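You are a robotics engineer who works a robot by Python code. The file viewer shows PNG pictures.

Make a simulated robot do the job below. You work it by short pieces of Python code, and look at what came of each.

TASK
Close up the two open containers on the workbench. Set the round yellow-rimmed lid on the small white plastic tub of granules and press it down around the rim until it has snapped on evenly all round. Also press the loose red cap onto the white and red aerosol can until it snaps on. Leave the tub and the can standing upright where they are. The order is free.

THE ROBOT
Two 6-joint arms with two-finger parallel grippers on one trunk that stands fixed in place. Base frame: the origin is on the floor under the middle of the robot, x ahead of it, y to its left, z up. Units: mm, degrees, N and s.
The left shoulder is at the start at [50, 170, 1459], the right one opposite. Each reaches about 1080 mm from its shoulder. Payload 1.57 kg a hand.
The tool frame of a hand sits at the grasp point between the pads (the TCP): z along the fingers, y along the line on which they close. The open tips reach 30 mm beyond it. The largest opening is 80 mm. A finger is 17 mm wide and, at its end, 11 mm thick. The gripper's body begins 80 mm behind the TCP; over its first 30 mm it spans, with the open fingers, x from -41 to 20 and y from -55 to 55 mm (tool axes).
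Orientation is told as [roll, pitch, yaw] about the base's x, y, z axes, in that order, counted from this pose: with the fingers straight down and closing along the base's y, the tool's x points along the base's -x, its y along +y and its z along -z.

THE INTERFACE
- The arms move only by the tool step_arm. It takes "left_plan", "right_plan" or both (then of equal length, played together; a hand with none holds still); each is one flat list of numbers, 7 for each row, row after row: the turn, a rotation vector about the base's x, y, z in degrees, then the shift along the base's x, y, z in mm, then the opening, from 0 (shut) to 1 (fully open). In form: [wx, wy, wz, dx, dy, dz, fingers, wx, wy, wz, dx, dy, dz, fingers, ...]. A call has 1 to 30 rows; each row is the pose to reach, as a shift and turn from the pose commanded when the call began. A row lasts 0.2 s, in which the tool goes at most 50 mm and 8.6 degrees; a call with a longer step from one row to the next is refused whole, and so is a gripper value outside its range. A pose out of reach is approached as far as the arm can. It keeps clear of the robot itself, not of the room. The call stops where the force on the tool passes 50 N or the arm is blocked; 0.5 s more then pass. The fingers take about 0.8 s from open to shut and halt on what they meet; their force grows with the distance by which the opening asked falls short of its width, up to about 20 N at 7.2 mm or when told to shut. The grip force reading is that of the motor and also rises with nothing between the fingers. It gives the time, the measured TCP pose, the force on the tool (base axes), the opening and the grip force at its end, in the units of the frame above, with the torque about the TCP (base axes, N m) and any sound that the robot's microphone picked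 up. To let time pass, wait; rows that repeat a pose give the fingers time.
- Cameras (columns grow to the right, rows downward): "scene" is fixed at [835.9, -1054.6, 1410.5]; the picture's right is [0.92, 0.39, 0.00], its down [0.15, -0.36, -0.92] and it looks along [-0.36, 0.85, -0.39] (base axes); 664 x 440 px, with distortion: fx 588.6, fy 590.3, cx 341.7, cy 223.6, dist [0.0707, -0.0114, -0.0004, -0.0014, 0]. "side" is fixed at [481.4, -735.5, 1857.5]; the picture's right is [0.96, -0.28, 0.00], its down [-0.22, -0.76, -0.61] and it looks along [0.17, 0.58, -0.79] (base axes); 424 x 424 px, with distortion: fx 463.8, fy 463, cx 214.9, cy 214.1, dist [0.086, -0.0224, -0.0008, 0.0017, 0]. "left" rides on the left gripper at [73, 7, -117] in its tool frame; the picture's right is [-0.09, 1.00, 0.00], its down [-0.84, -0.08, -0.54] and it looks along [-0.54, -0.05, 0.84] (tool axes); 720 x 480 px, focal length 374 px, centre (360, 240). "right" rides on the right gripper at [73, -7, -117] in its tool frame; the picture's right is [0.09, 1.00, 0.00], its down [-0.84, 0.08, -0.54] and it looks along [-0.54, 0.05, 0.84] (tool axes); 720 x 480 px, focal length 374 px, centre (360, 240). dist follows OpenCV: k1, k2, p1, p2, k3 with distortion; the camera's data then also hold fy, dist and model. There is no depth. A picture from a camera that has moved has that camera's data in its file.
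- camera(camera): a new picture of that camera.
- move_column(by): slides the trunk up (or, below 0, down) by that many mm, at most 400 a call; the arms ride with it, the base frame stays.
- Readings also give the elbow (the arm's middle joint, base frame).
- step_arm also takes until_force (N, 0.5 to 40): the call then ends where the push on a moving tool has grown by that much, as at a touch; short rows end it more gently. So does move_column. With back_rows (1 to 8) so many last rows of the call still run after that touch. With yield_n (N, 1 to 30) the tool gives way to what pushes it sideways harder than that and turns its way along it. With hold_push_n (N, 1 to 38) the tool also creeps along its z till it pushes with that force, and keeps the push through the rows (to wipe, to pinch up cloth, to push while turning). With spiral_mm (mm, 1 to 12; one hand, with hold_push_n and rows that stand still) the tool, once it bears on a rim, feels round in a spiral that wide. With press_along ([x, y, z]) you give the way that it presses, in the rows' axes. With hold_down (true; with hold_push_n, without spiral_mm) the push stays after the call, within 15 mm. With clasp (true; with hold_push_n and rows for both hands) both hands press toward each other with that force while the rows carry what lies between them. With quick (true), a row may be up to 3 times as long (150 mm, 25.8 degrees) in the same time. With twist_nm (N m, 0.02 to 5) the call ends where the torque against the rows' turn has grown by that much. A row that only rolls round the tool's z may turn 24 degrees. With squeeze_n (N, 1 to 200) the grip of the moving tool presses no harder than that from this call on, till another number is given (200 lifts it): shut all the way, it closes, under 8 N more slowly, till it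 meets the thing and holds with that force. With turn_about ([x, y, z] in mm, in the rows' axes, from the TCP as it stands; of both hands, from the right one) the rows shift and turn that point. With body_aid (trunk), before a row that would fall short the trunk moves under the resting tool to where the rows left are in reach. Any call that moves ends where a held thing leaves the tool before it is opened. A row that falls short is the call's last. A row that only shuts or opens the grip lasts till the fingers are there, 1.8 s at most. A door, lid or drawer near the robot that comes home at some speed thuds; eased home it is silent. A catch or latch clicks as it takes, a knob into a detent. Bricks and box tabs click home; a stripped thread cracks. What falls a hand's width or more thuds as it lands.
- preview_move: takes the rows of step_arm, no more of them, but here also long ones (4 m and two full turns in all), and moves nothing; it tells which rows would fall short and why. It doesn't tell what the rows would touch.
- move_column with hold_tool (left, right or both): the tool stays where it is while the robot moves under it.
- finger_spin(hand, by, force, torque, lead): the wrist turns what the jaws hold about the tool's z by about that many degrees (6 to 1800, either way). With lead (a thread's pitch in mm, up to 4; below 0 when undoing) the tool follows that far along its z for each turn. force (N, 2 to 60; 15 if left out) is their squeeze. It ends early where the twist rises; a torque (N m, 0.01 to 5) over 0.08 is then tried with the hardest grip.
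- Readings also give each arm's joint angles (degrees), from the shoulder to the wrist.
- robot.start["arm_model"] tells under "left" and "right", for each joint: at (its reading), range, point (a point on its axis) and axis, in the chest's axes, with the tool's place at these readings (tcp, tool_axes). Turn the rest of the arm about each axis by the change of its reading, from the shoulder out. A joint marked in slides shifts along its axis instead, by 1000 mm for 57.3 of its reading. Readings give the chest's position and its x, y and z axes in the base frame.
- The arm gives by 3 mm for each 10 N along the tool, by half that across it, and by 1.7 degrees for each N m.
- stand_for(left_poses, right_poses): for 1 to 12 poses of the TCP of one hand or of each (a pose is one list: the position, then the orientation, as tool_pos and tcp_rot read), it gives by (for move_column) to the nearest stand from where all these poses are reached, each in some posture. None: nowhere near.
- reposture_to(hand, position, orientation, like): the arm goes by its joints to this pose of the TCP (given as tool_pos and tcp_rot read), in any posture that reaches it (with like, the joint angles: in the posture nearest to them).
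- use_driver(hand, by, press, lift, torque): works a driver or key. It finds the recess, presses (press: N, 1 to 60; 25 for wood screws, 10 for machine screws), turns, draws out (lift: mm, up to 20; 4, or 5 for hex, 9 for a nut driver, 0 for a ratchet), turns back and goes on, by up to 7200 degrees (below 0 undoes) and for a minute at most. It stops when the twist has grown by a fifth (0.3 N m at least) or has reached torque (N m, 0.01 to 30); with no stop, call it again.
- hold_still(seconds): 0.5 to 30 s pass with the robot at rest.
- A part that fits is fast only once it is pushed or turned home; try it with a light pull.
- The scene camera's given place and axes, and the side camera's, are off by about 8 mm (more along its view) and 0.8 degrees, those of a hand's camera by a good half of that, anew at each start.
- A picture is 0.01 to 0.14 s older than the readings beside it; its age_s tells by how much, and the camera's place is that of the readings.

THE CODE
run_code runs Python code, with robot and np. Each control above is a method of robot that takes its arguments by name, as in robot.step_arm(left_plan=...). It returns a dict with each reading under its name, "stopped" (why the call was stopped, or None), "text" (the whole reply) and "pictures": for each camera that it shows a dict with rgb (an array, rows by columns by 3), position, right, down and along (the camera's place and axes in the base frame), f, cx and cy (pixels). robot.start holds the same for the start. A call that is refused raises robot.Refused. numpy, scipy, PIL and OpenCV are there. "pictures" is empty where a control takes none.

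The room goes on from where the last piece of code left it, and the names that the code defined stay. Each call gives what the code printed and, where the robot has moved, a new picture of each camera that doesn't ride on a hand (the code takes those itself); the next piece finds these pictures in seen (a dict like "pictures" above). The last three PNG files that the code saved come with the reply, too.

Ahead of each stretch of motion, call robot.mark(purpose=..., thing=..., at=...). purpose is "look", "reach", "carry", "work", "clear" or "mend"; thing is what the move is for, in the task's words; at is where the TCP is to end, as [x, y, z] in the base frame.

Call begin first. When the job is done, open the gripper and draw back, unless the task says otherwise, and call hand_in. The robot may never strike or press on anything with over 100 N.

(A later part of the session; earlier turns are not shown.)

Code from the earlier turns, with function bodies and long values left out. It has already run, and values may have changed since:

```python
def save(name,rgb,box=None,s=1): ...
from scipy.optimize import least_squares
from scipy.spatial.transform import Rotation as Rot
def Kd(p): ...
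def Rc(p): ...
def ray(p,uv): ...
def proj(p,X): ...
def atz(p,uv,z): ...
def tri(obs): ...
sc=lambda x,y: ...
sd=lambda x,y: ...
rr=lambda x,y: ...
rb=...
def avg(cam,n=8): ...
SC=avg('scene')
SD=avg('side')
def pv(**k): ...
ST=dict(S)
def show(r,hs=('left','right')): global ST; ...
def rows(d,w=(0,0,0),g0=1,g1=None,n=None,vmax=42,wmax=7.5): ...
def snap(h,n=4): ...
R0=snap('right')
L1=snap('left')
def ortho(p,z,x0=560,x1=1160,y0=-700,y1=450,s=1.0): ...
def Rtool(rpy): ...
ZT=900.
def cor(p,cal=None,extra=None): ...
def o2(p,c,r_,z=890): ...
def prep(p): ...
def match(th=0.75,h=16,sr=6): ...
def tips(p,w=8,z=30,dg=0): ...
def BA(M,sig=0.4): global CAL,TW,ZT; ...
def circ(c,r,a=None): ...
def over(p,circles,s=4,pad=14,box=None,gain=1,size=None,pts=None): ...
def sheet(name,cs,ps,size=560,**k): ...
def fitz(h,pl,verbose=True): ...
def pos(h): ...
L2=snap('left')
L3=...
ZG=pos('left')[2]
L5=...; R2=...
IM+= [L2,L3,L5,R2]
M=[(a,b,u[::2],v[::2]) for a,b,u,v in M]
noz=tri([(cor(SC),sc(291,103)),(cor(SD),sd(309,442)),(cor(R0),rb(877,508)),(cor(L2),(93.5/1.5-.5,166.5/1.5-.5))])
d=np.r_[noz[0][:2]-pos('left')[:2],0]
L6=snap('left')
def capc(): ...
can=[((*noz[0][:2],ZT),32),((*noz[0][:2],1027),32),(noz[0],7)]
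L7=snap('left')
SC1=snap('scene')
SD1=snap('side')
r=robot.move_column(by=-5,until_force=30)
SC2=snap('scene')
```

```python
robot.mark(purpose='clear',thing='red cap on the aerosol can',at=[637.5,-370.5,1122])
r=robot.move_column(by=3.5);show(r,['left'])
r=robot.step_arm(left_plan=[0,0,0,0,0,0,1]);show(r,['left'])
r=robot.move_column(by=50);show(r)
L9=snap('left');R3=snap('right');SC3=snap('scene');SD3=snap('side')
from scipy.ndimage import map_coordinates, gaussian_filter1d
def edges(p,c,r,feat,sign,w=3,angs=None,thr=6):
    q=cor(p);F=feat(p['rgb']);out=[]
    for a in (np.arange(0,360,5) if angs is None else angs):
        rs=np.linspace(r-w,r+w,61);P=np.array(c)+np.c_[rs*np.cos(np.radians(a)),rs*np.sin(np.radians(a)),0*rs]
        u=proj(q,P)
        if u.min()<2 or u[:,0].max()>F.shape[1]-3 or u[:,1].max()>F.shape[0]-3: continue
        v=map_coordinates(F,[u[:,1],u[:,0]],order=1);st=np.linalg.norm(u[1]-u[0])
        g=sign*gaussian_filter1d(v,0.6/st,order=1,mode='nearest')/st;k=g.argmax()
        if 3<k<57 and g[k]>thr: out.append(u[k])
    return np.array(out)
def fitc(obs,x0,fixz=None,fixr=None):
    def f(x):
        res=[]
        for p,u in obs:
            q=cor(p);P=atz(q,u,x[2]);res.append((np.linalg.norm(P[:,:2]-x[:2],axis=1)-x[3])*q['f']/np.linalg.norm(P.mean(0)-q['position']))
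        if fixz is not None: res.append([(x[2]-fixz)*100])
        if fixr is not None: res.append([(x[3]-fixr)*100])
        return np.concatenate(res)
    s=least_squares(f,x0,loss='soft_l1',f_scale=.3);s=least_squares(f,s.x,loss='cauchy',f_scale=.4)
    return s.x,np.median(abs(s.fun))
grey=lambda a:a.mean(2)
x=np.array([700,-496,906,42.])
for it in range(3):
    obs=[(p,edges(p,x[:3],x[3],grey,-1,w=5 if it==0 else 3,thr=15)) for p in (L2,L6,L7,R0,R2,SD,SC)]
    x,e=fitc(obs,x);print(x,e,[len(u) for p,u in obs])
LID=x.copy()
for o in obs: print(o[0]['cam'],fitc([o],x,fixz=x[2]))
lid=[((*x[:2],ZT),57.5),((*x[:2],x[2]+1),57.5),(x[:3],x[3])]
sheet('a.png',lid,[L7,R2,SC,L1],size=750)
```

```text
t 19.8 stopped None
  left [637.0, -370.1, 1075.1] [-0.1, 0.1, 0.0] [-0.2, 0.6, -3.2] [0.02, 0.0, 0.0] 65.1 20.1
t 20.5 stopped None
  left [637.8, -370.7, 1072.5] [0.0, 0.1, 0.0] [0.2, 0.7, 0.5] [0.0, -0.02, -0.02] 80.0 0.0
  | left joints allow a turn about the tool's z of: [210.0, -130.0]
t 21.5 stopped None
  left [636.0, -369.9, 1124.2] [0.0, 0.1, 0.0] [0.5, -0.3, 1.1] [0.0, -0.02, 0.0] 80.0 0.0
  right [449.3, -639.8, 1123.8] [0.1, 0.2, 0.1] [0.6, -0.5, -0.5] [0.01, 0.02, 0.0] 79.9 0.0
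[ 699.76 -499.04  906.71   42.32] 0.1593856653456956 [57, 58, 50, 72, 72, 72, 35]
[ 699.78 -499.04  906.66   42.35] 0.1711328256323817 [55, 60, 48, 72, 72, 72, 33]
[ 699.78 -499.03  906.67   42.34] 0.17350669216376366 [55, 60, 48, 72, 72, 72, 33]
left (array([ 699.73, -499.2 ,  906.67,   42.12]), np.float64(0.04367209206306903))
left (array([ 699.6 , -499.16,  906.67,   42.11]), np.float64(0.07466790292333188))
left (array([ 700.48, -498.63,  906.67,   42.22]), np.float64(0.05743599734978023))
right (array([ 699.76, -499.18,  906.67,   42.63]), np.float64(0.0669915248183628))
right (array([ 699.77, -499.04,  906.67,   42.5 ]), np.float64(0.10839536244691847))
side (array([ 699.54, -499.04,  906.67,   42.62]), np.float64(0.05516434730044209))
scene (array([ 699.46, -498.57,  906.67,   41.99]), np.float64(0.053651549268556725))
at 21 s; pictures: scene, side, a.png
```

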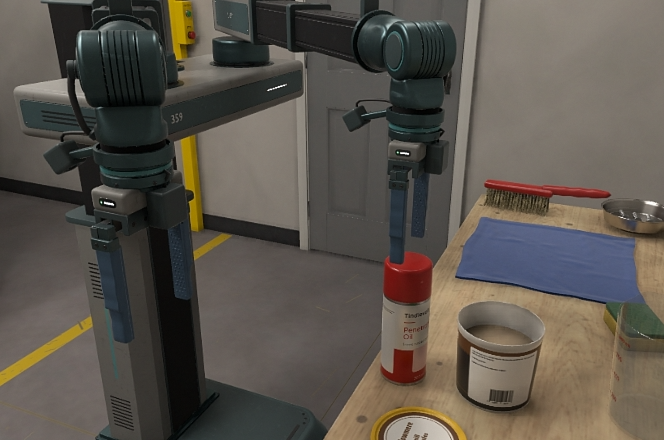

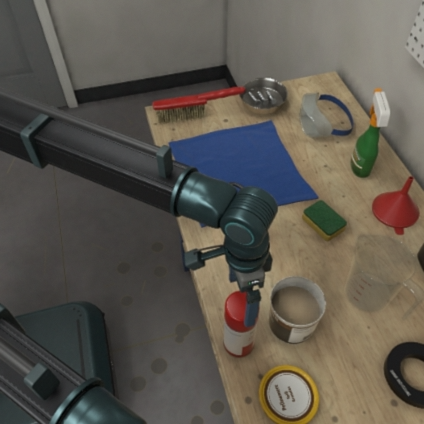

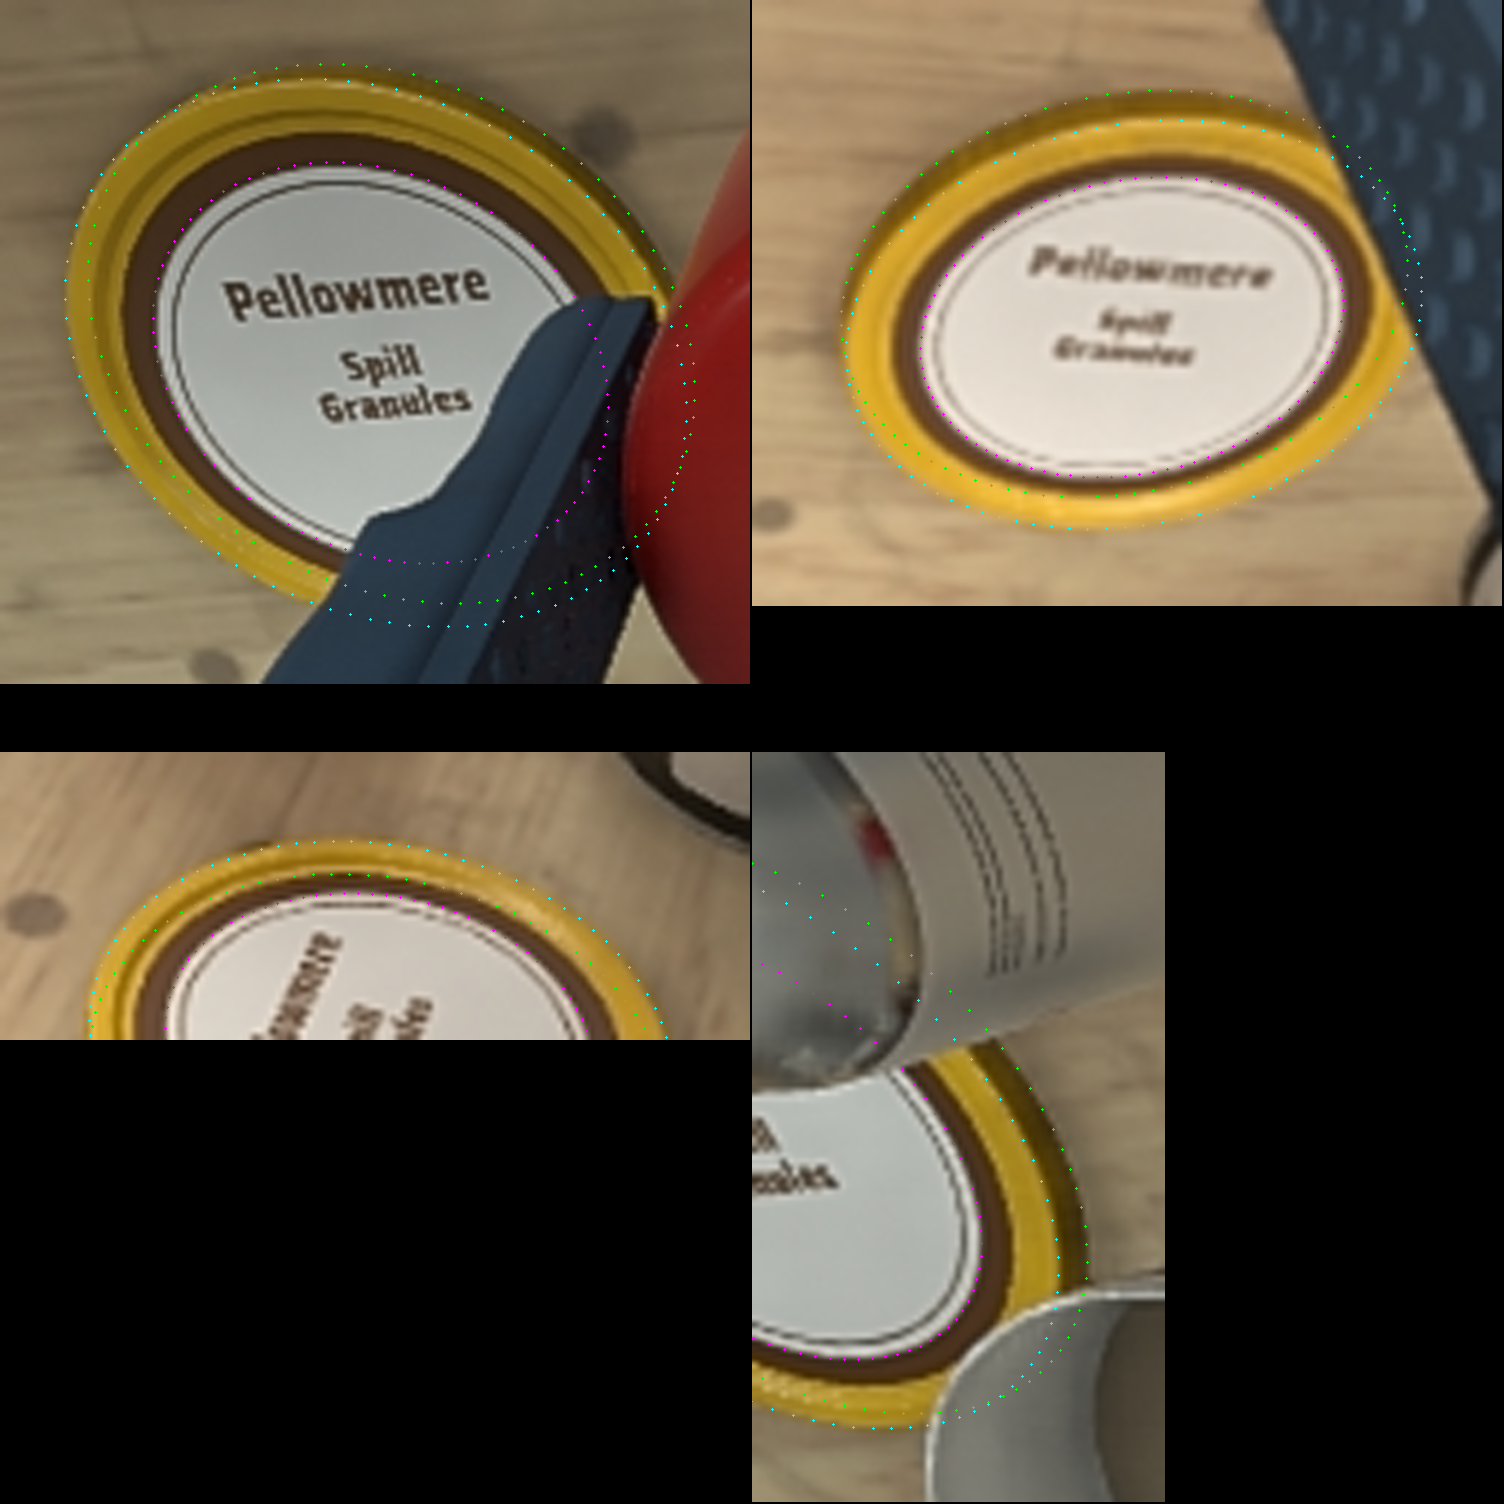

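```python
def blueish(a): return 255*a[...,2]/(a[...,0]+10)
x=np.array([762.3,-358.3,1006,55.])
for it in range(3):
    obs=[(p,edges(p,x[:3],x[3],lambda a:a[...,2],-1,w=2.5,thr=12)) for p in (L1,L2,L5,L9,SD,SC)]
    x,e=fitc(obs,x);print(x,e,[len(u) for p,u in obs])
TUB=x.copy()
for o in obs: print(o[0]['cam'],fitc([o],x,fixz=x[2]))
sheet('a.png',[(TUB[:3],TUB[3])],[L9,L5,SC,L1],size=750)
PHI=55;U=np.array([np.cos(np.radians(PHI)),np.sin(np.radians(PHI))])
for C in (LID[:2],TUB[:2]):
  for dd in (68.5,62,58):
    dl=np.r_[C+dd*U-pos('left')[:2],0];dr=np.r_[C-dd*U-pos('right')[:2],0]
    print(C,dd)
    pv(left_plan=[0,0,PHI-180,*dl,.5],right_plan=[0,0,PHI,*dr,.5])
dd=68.5
dl=np.r_[LID[:2]+dd*U-pos('left')[:2],0];dr=np.r_[LID[:2]-dd*U-pos('right')[:2],0]
pl=fitz('left',rows(dl,(0,0,PHI-180),1,.5,n=23));pr=fitz('right',rows(dr,(0,0,PHI),1,.5,n=23))
pv(left_plan=pl,right_plan=pr)
```

```text
[ 762.48 -357.8  1006.31   55.21] 0.22838116882021509 [71, 47, 56, 61, 44, 52]
[ 762.46 -357.7  1006.4    55.21] 0.23112282430302564 [72, 48, 56, 67, 39, 52]
[ 762.47 -357.69 1006.4    55.22] 0.2359860773834473 [72, 48, 56, 68, 38, 52]
left (array([ 762.28, -357.6 , 1006.4 ,   55.14]), np.float64(0.14901503578480033))
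left (array([ 762.47, -357.77, 1006.4 ,   55.3 ]), np.float64(0.11866334669248758))
left (array([ 762.6 , -357.74, 1006.4 ,   55.2 ]), np.float64(0.09651091600061393))
left (array([ 763.22, -356.51, 1006.4 ,   55.26]), np.float64(0.14534435324702966))
side (array([ 760.95, -358.11, 1006.4 ,   56.26]), np.float64(0.13584153644628683))
scene (array([ 762.16, -358.56, 1006.4 ,   55.2 ]), np.float64(0.3201600556394498))
[ 699.78 -499.03] 68.5
left hand would fall short: row 1 (row 1: joint 2, 3 at its end (1 is at the shoulder); short by 50.0 mm and 48.0 degrees; no clear posture reaches the last pose from here; with body_aid the robot looks for a place from which the rows are in reach)
--
[ 699.78 -499.03] 62
left hand would fall short: row 1 (row 1: joint 2, 3 at its end (1 is at the shoulder); short by 50.0 mm and 48.0 degrees; no clear posture reaches the last pose from here; with body_aid the robot looks for a place from which the rows are in reach)
--
[ 699.78 -499.03] 58
left hand would fall short: row 1 (row 1: joint 2, 3 at its end (1 is at the shoulder); short by 51.0 mm and 48.0 degrees; no clear posture reaches the last pose from here; with body_aid the robot looks for a place from which the rows are in reach)
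--
[ 762.47 -357.69] 68.5
left hand would fall short: row 1 (row 1: joint 2, 3 at its end (1 is at the shoulder); short by 26.0 mm and 16.0 degrees; no clear posture reaches the last pose from here; with body_aid the robot looks for a place from which the rows are in reach)
--
[ 762.47 -357.69] 62
left hand would fall short: row 1 (row 1: joint 2, 3 at its end (1 is at the shoulder); short by 25.0 mm and 16.0 degrees; no clear posture reaches the last pose from here; with body_aid the robot looks for a place from which the rows are in reach)
--
[ 762.47 -357.69] 58
left hand would fall short: row 1 (row 1: joint 2, 3 at its end (1 is at the shoulder); short by 25.0 mm and 16.0 degrees; no clear posture reaches the last pose from here; with body_aid the robot looks for a place from which the rows are in reach)
--
dz ok []
Traceback (most recent call last):
  File "code17", line 18, in <module>
    pl=fitz('left',rows(dl,(0,0,PHI-180),1,.5,n=23));pr=fitz('right',rows(dr,(0,0,PHI),1,.5,n=23))
  File "code11", line 8, in fitz
    if not ok: raise Exception('no dz passes')
               ^^^^^^^^^^^^^^^^^^^^^^^^^^^^^^^
Exception: no dz passes
at 21 s; pictures: scene, side, a.png
```

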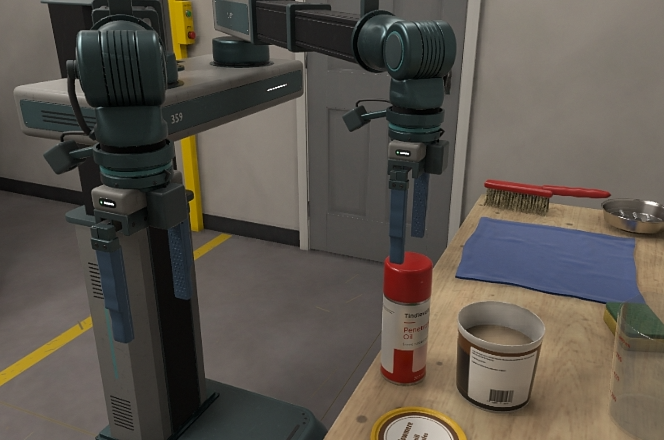

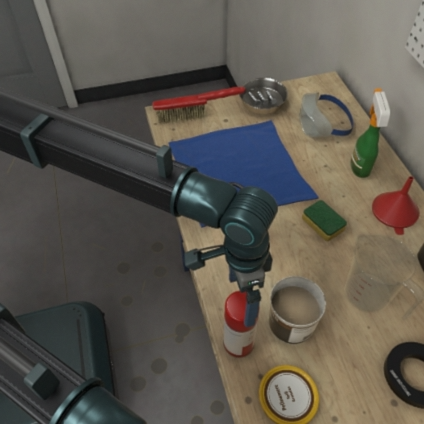

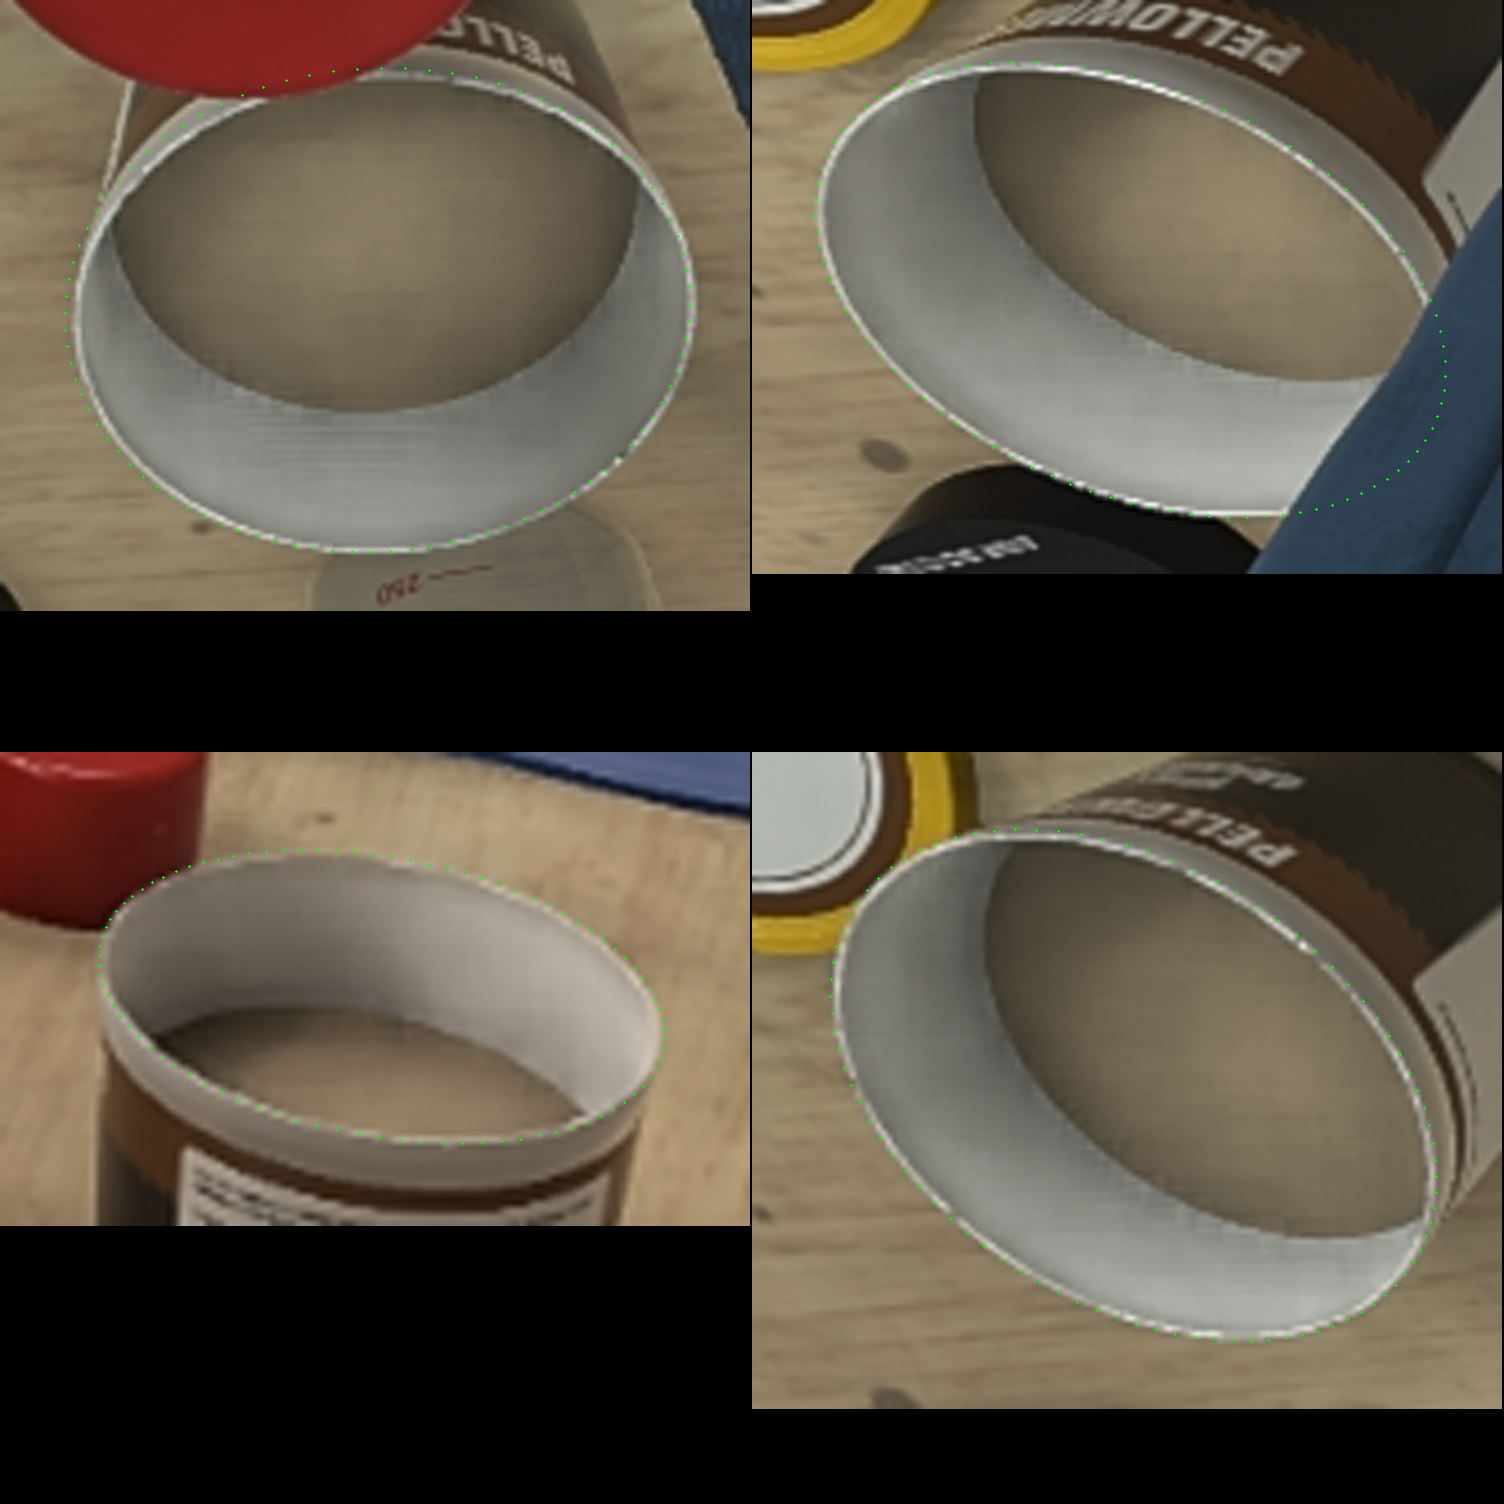

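```python
def Rnow(h): return Rtool(ST[h+'_tcp_rot'])
def poseL(C,phi,tilt,d):
    u=np.array([np.cos(np.radians(phi)),np.sin(np.radians(phi)),0])
    R=Rot.from_rotvec(-np.radians(tilt)*u).as_matrix()@Rtool([0,0,phi-180])
    tip=np.r_[C,0]+d*u
    return (tip-30*R[:,2])[:2],R
def poseR(C,phi,d):
    u=np.array([np.cos(np.radians(phi)),np.sin(np.radians(phi))])
    return np.array(C)-d*u,Rtool([0,0,phi])
def plan(h,xy,R,g0,g1,n):
    R0_=Rnow(h);w=Rot.from_matrix(R@R0_.T).as_rotvec(degrees=True)
    pl=np.array(rows(np.r_[np.array(xy)-pos(h)[:2],0],w,g0,g1,n=n)).reshape(-1,7)
    for q in pl:
        Rq=Rot.from_rotvec(q[:3],degrees=True).as_matrix()@R0_
        q[5]=220*(Rq[2,2]-R0_[2,2])
    return pl.ravel().tolist()
PHI=57;TILT=8
for C in (LID[:2],TUB[:2]):
  for so in (5,0,-3):
    xl,Rl=poseL(C,PHI,TILT,64.8+so);xr,Rr=poseR(C,PHI,61.9+so)
    wr=xl-220*Rl[:2,2];print(C,so,xl,Rl[:,2],'wrist radius',np.linalg.norm(wr-[50,169.5]))
    try:
        pl=fitz('left',plan('left',xl,Rl,1,.25,23));pr=fitz('right',plan('right',xr,Rr,1,.5,23)) if C[1]<-400 else plan('right',xr,Rr,1,.5,23)
        pv(left_plan=pl,right_plan=pr)
    except Exception as e:
        print(e);pv(left_plan=plan('left',xl,Rl,1,.25,23),right_plan=plan('right',xr,Rr,1,.5,23))
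def toolpts(h):
    P=[]
    for z in (-80,-110):
        P+=[[x,y,z] for x in np.linspace(-41,20,13) for y in(-55,55)]+[[x,y,z] for x in(-41,20) for y in np.linspace(-55,55,23)]
    return pos(h)+np.array(P)@Rnow(h).T
p=pos('right');save('a.png',over(SC3,[(p+[0,0,125],40),(p+[0,0,150],40),(p+[0,0,-30],40)],box=(20,10,230,350),s=4,gain=1.6,pts=proj(cor(SC3),toolpts('right'))))
p=pos('left');save('b.png',over(SC3,[(p+[0,0,125],40),(p+[0,0,150],40),(p+[0,0,-30],40)],box=(330,10,470,290),s=5,gain=1.6,pts=proj(cor(SC3),toolpts('left'))))
save('c.png',over(SD3,[(p+[0,0,125],40),(p+[0,0,150],40),(p+[0,0,-30],40)],box=(170,170,310,350),s=6,gain=1.6,pts=proj(cor(SD3),toolpts('left'))))
```

```text
[ 699.78 -499.03] 5 [ 734.29 -438.22] [ 0.12 -0.08 -0.99] wrist radius 884.9310286232715
dz ok []
no dz passes
left hand would fall short: row 19, 20, 21, 22, 23 (row 19: joint 2, 3 at its end (1 is at the shoulder); short by 7.0 mm and 5.0 degrees; no clear posture reaches the last pose from here; with body_aid the robot looks for a place from which the rows are in reach)
--
[ 699.78 -499.03] 0 [ 731.57 -442.41] [ 0.12 -0.08 -0.99] wrist radius 885.7187963805011
dz ok []
no dz passes
left hand would fall short: row 19, 20, 21, 22, 23 (row 19: joint 2, 3 at its end (1 is at the shoulder); short by 7.0 mm and 5.0 degrees; no clear posture reaches the last pose from here; with body_aid the robot looks for a place from which the rows are in reach)
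--
[ 699.78 -499.03] -3 [ 729.93 -444.93] [ 0.12 -0.08 -0.99] wrist radius 886.2046618962308
dz ok []
no dz passes
left hand would fall short: row 19, 20, 21, 22, 23 (row 19: joint 2, 3 at its end (1 is at the shoulder); short by 7.0 mm and 5.0 degrees; no clear posture reaches the last pose from here; with body_aid the robot looks for a place from which the rows are in reach)
--
[ 762.47 -357.69] 5 [ 796.98 -296.88] [ 0.12 -0.08 -0.99] wrist radius 850.0080600990567
dz ok [np.float64(-2.0), np.float64(-1.0), np.float64(0.0), np.float64(1.0)]
every row is in reach
--
[ 762.47 -357.69] 0 [ 794.26 -301.07] [ 0.12 -0.08 -0.99] wrist radius 849.9304395867491
dz ok [np.float64(-2.0), np.float64(-1.0), np.float64(0.0), np.float64(1.0)]
every row is in reach
--
[ 762.47 -357.69] -3 [ 792.62 -303.59] [ 0.12 -0.08 -0.99] wrist radius 849.8979833355193
dz ok [np.float64(-2.0), np.float64(-1.0), np.float64(0.0), np.float64(1.0)]
every row is in reach
--
at 21 s; pictures: scene, side, a.png, b.png, c.png
```

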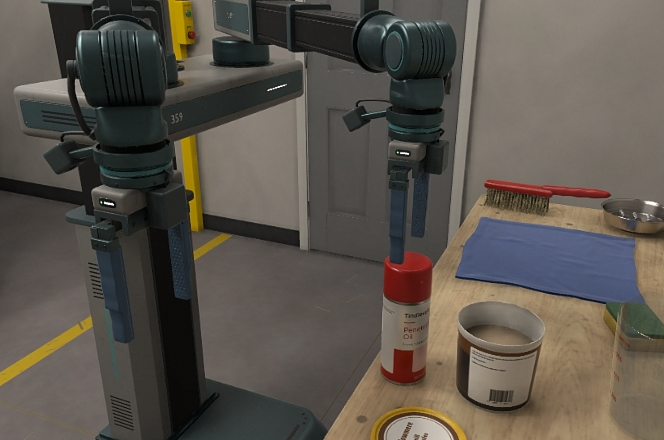

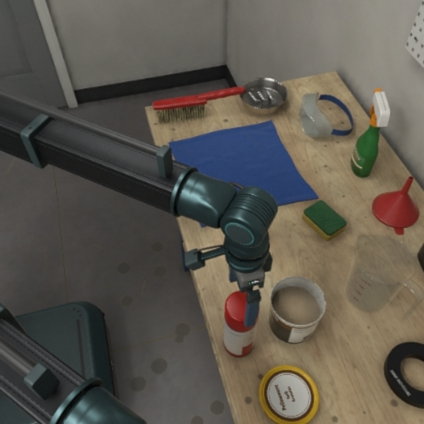

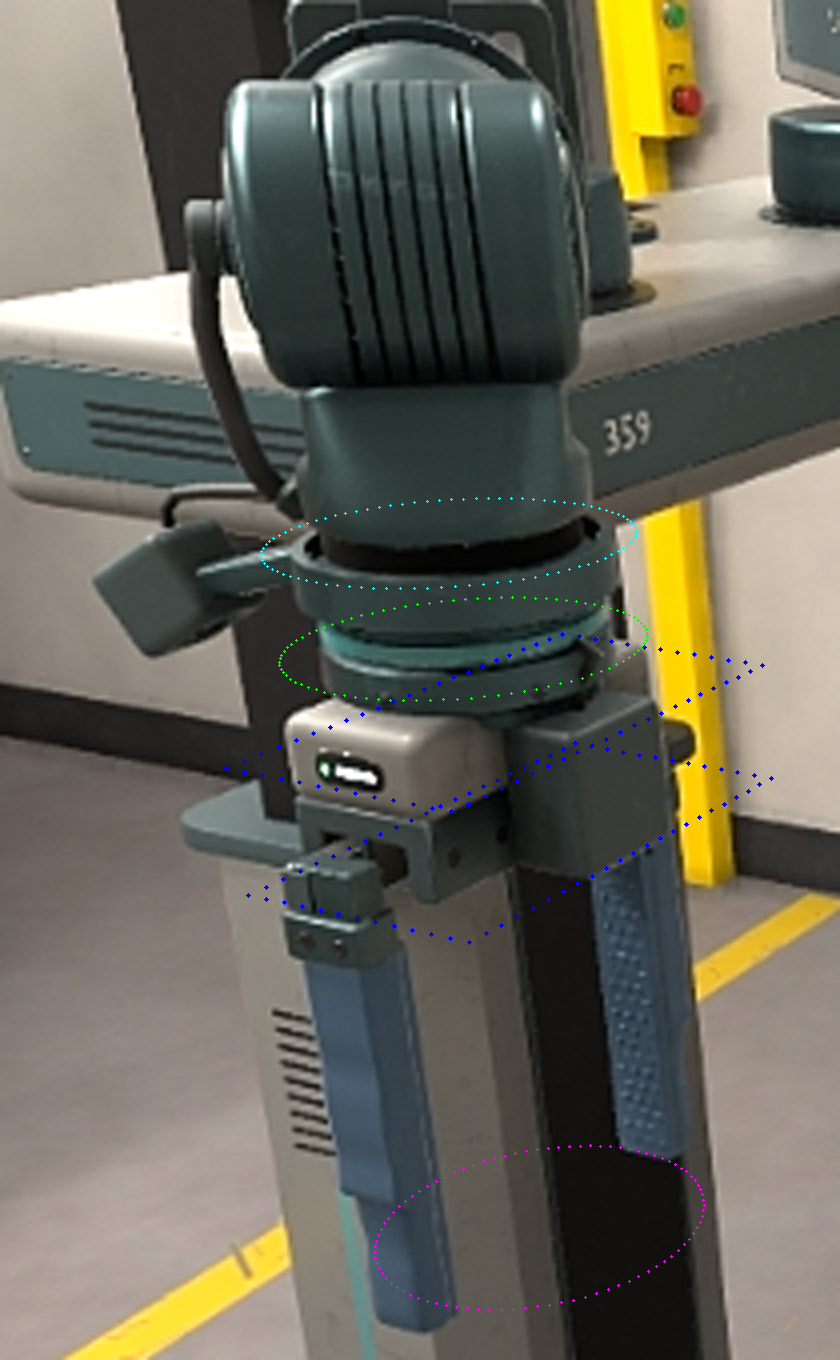

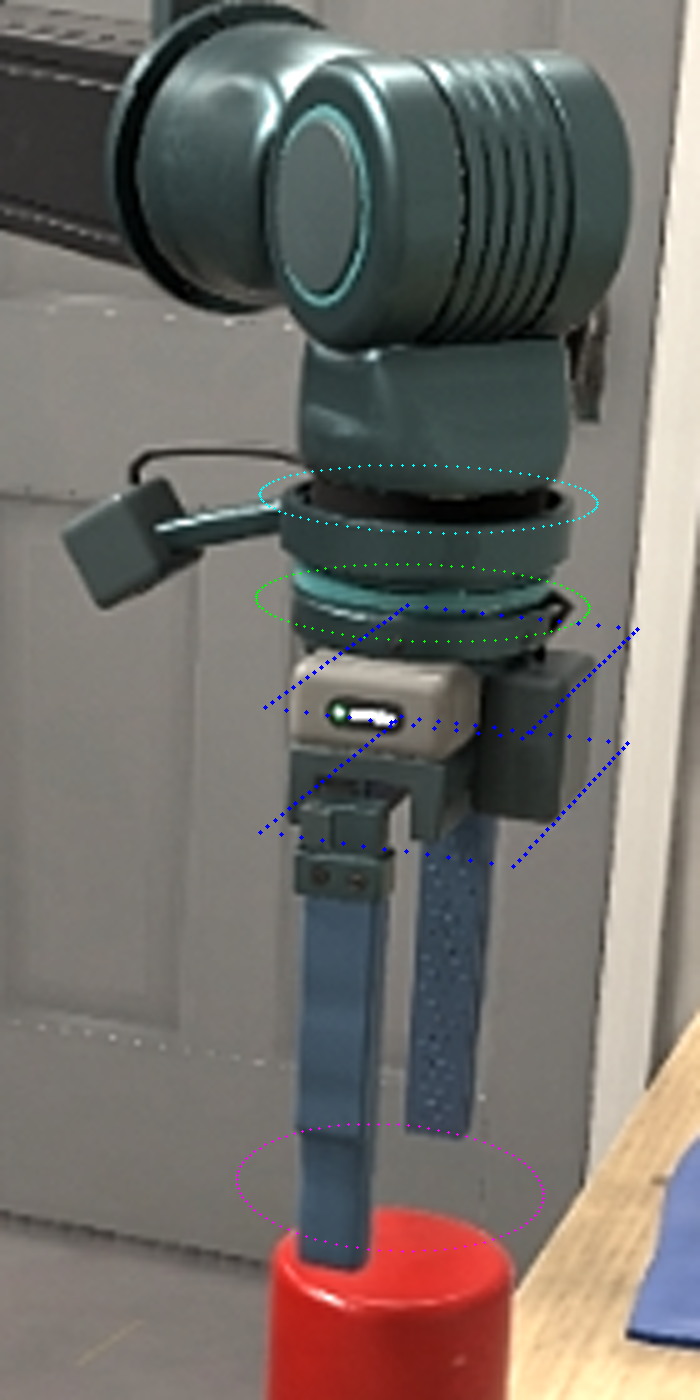

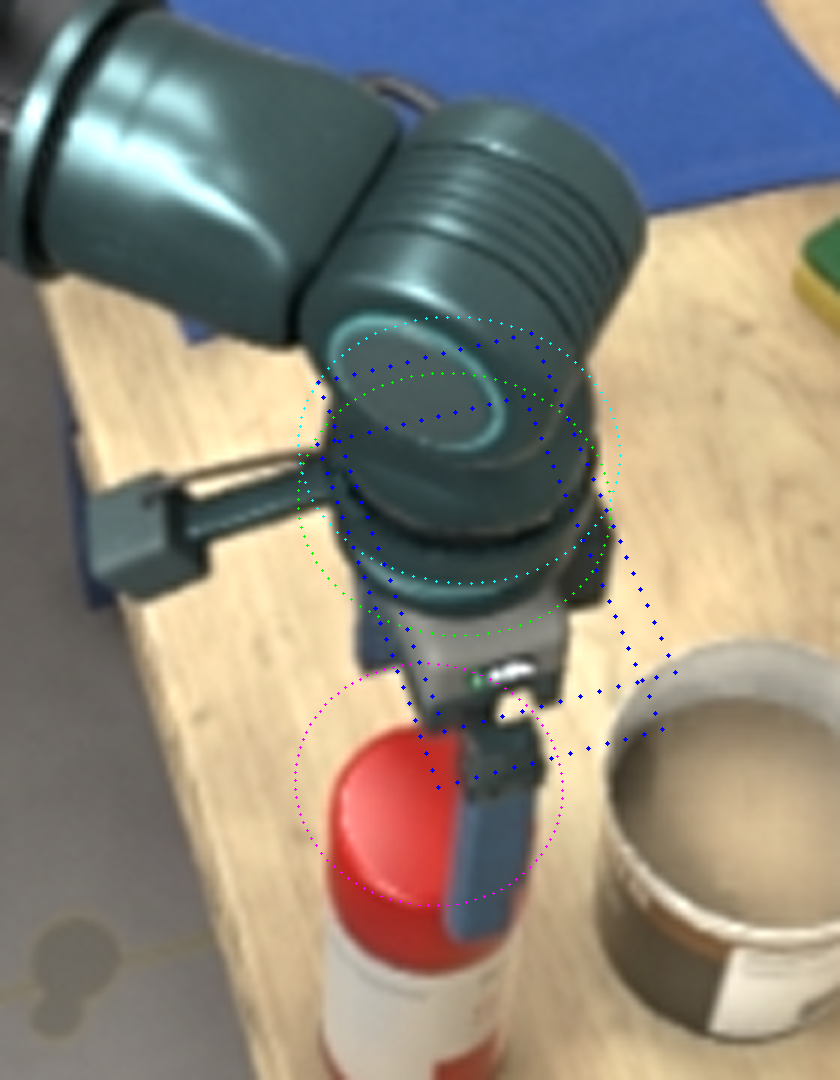

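```python
def box(x0,x1,y0,y1,z0,z1,s=3):
    g=np.meshgrid(*[np.linspace(a,b,int(abs(b-a)/s)+2) for a,b in((x0,x1),(y0,y1),(z0,z1))]);return np.c_[[a.ravel() for a in g]].T
def handpts(g,h='left'):
    s=1 if h=='left' else -1
    a=np.radians(np.arange(0,360,8))
    return dict(body=np.vstack([box(-20,20,-45,45,-118,-80),box(-41,-20,-20,20,-118,-80)]),
      fing=np.vstack([box(-10,10,g/2,g/2+14,-65,30),box(-10,10,-g/2-14,-g/2,-65,30),box(-12,12,-g/2-16,g/2+16,-80,-62)]),
      cam=np.vstack([box(60,100,7*s-16,7*s+16,-146,-108),box(30,70,-10,10,-142,-125)]),
      wrist=np.vstack([np.c_[36*np.cos(a),36*np.sin(a),0*a+z] for z in np.arange(-190,-117,4)]))
def cyl(P,c,r,zt):
    a=np.linalg.norm(P[:,:2]-c,axis=1)-r;b=P[:,2]-zt
    return np.where((a>0)&(b>0),np.hypot(a,b),np.maximum(a,b)).min()
CAN=np.array([638,-370.])
def clear(xyz,R,g,h='left'):
    return {k:(round(cyl(xyz+P@R.T,CAN,33,1078)),round(cyl(xyz+P@R.T,TUB[:2],55.5,1008))) for k,P in handpts(g,h).items()}
def okz(h,pl):
    try: return fitz(h,pl,False)
    except Exception as e: return None
for phi in (55,62,70,78,85):
    for tilt in np.arange(3,14,1.):
        xl,Rl=poseL(LID[:2],phi,tilt,64.8-2)
        wr=np.linalg.norm(xl-220*Rl[:2,2]-[50,169.5])
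        if wr>885: continue
        pl=okz('left',plan('left',xl,Rl,1,.25,6))
        if pl:
            xr,Rr=poseR(LID[:2],phi,61.9-2)
            print(phi,tilt,round(wr),clear(np.r_[poseL(LID[:2],phi,tilt,64.8+5)[0],933],Rl,20),robot.preview_move(left_plan=pl,right_plan=plan('right',xr,Rr,1,.5,6))['text'][:150]);break
```

```text
55 12.0 871 {'body': (17, 7), 'fing': (43, 14), 'cam': (51, 29), 'wrist': (17, 36)} every row is in reach
62 10.0 873 {'body': (12, 10), 'fing': (37, 17), 'cam': (44, 30), 'wrist': (16, 39)} every row is in reach
70 8.0 875 {'body': (5, 12), 'fing': (31, 17), 'cam': (35, 31), 'wrist': (14, 41)} every row is in reach
78 7.0 873 {'body': (1, 11), 'fing': (24, 16), 'cam': (23, 31), 'wrist': (10, 44)} every row is in reach
85 5.0 875 {'body': (4, 9), 'fing': (23, 16), 'cam': (15, 33), 'wrist': (9, 45)} every row is in reach
at 21 s; pictures: scene, side
```

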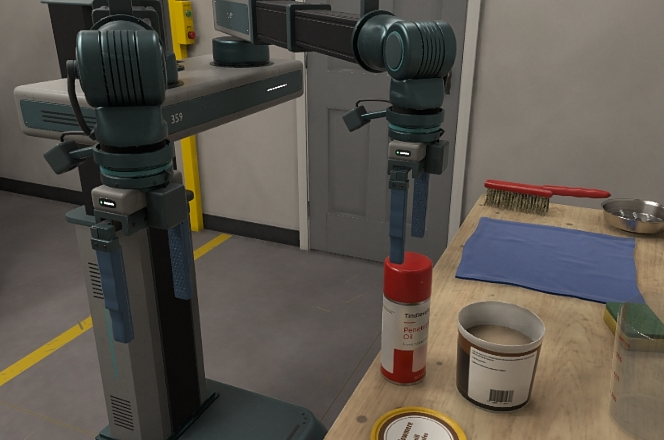

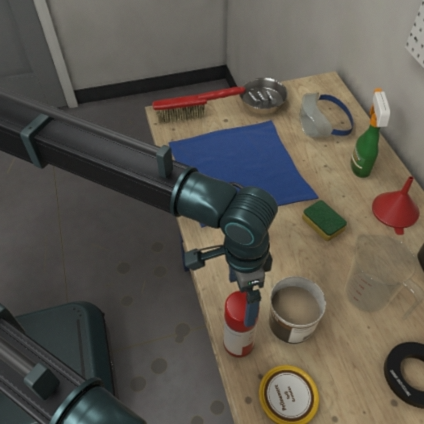

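```python
PHI=61;TILT=10.3;U=np.array([np.cos(np.radians(PHI)),np.sin(np.radians(PHI))]);GL=.25;GR=.55
xl,Rl=poseL(TUB[:2],PHI,TILT,64.8-3);xr,Rr=poseR(TUB[:2],PHI,61.1-3)
pv(left_plan=fitz('left',plan('left',xl,Rl,1,GL,23)),right_plan=plan('right',xr,Rr,1,GR,23))
xl,Rl=poseL(LID[:2],PHI,TILT,64.8+4);xr,Rr=poseR(LID[:2],PHI,61.1+5)
print(xl,xr,clear(np.r_[xl,933],Rl,20),clear(np.r_[xr,931],Rr,44,'right'))
pl=fitz('left',plan('left',xl,Rl,1,GL,22));pr=fitz('right',plan('right',xr,Rr,1,GR,22))
t=robot.preview_move(left_plan=pl,right_plan=pr)['text'];print(t)
if 'every row' in t:
    robot.mark(purpose='reach',thing='yellow-rimmed lid',at=[float(xr[0]),float(xr[1]),931])
    r=robot.step_arm(left_plan=pl,right_plan=pr);show(r);print(r['left_joint angles'])
    L10=snap('left');R4=snap('right');SC4=snap('scene');SD4=snap('side')
    cs=[((*LID[:2],ZT+9),57.5),(TUB[:3],55.2),((*CAN,1075),32)]
    save('a.png',over(L10,cs,s=2,box=(0,0,720,480)));save('b.png',over(R4,cs,s=2,box=(0,0,720,480)))
```

```text
dz ok [np.float64(-2.0), np.float64(-1.0), np.float64(0.0), np.float64(1.0)]
every row is in reach
--
[ 728.44 -436.26] [ 667.73 -556.85] {'body': (13, 11), 'fing': (38, 18), 'cam': (45, 30), 'wrist': (16, 38)} {'body': (112, 124), 'fing': (125, 153), 'cam': (175, 200), 'wrist': (120, 135)}
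dz ok [np.float64(-3.0), np.float64(-2.0), np.float64(-1.0), np.float64(0.0), np.float64(1.0)]
dz ok [np.float64(-2.0), np.float64(-1.0), np.float64(0.0), np.float64(1.0)]
every row is in reach
t 26.9 stopped None
  left [728.3, -436.2, 1126.1] [9.7, -0.2, -118.8] [-0.6, -0.3, -0.2] [-0.02, 0.04, 0.0] 20.9 0.0
  right [667.9, -555.0, 1123.6] [0.2, -0.5, 61.0] [-0.1, 0.3, 0.1] [0.01, -0.02, 0.02] 44.0 0.1
  | left joints allow a turn about the tool's z of: [90.0, -240.0]
  | right joints allow a turn about the tool's z of: [260.0, -80.0]
[-42.3, 0.0, 13.4, 13.6, -2.1, -80.5, -76.3]
at 27 s; pictures: scene, side, a.png, b.png
```

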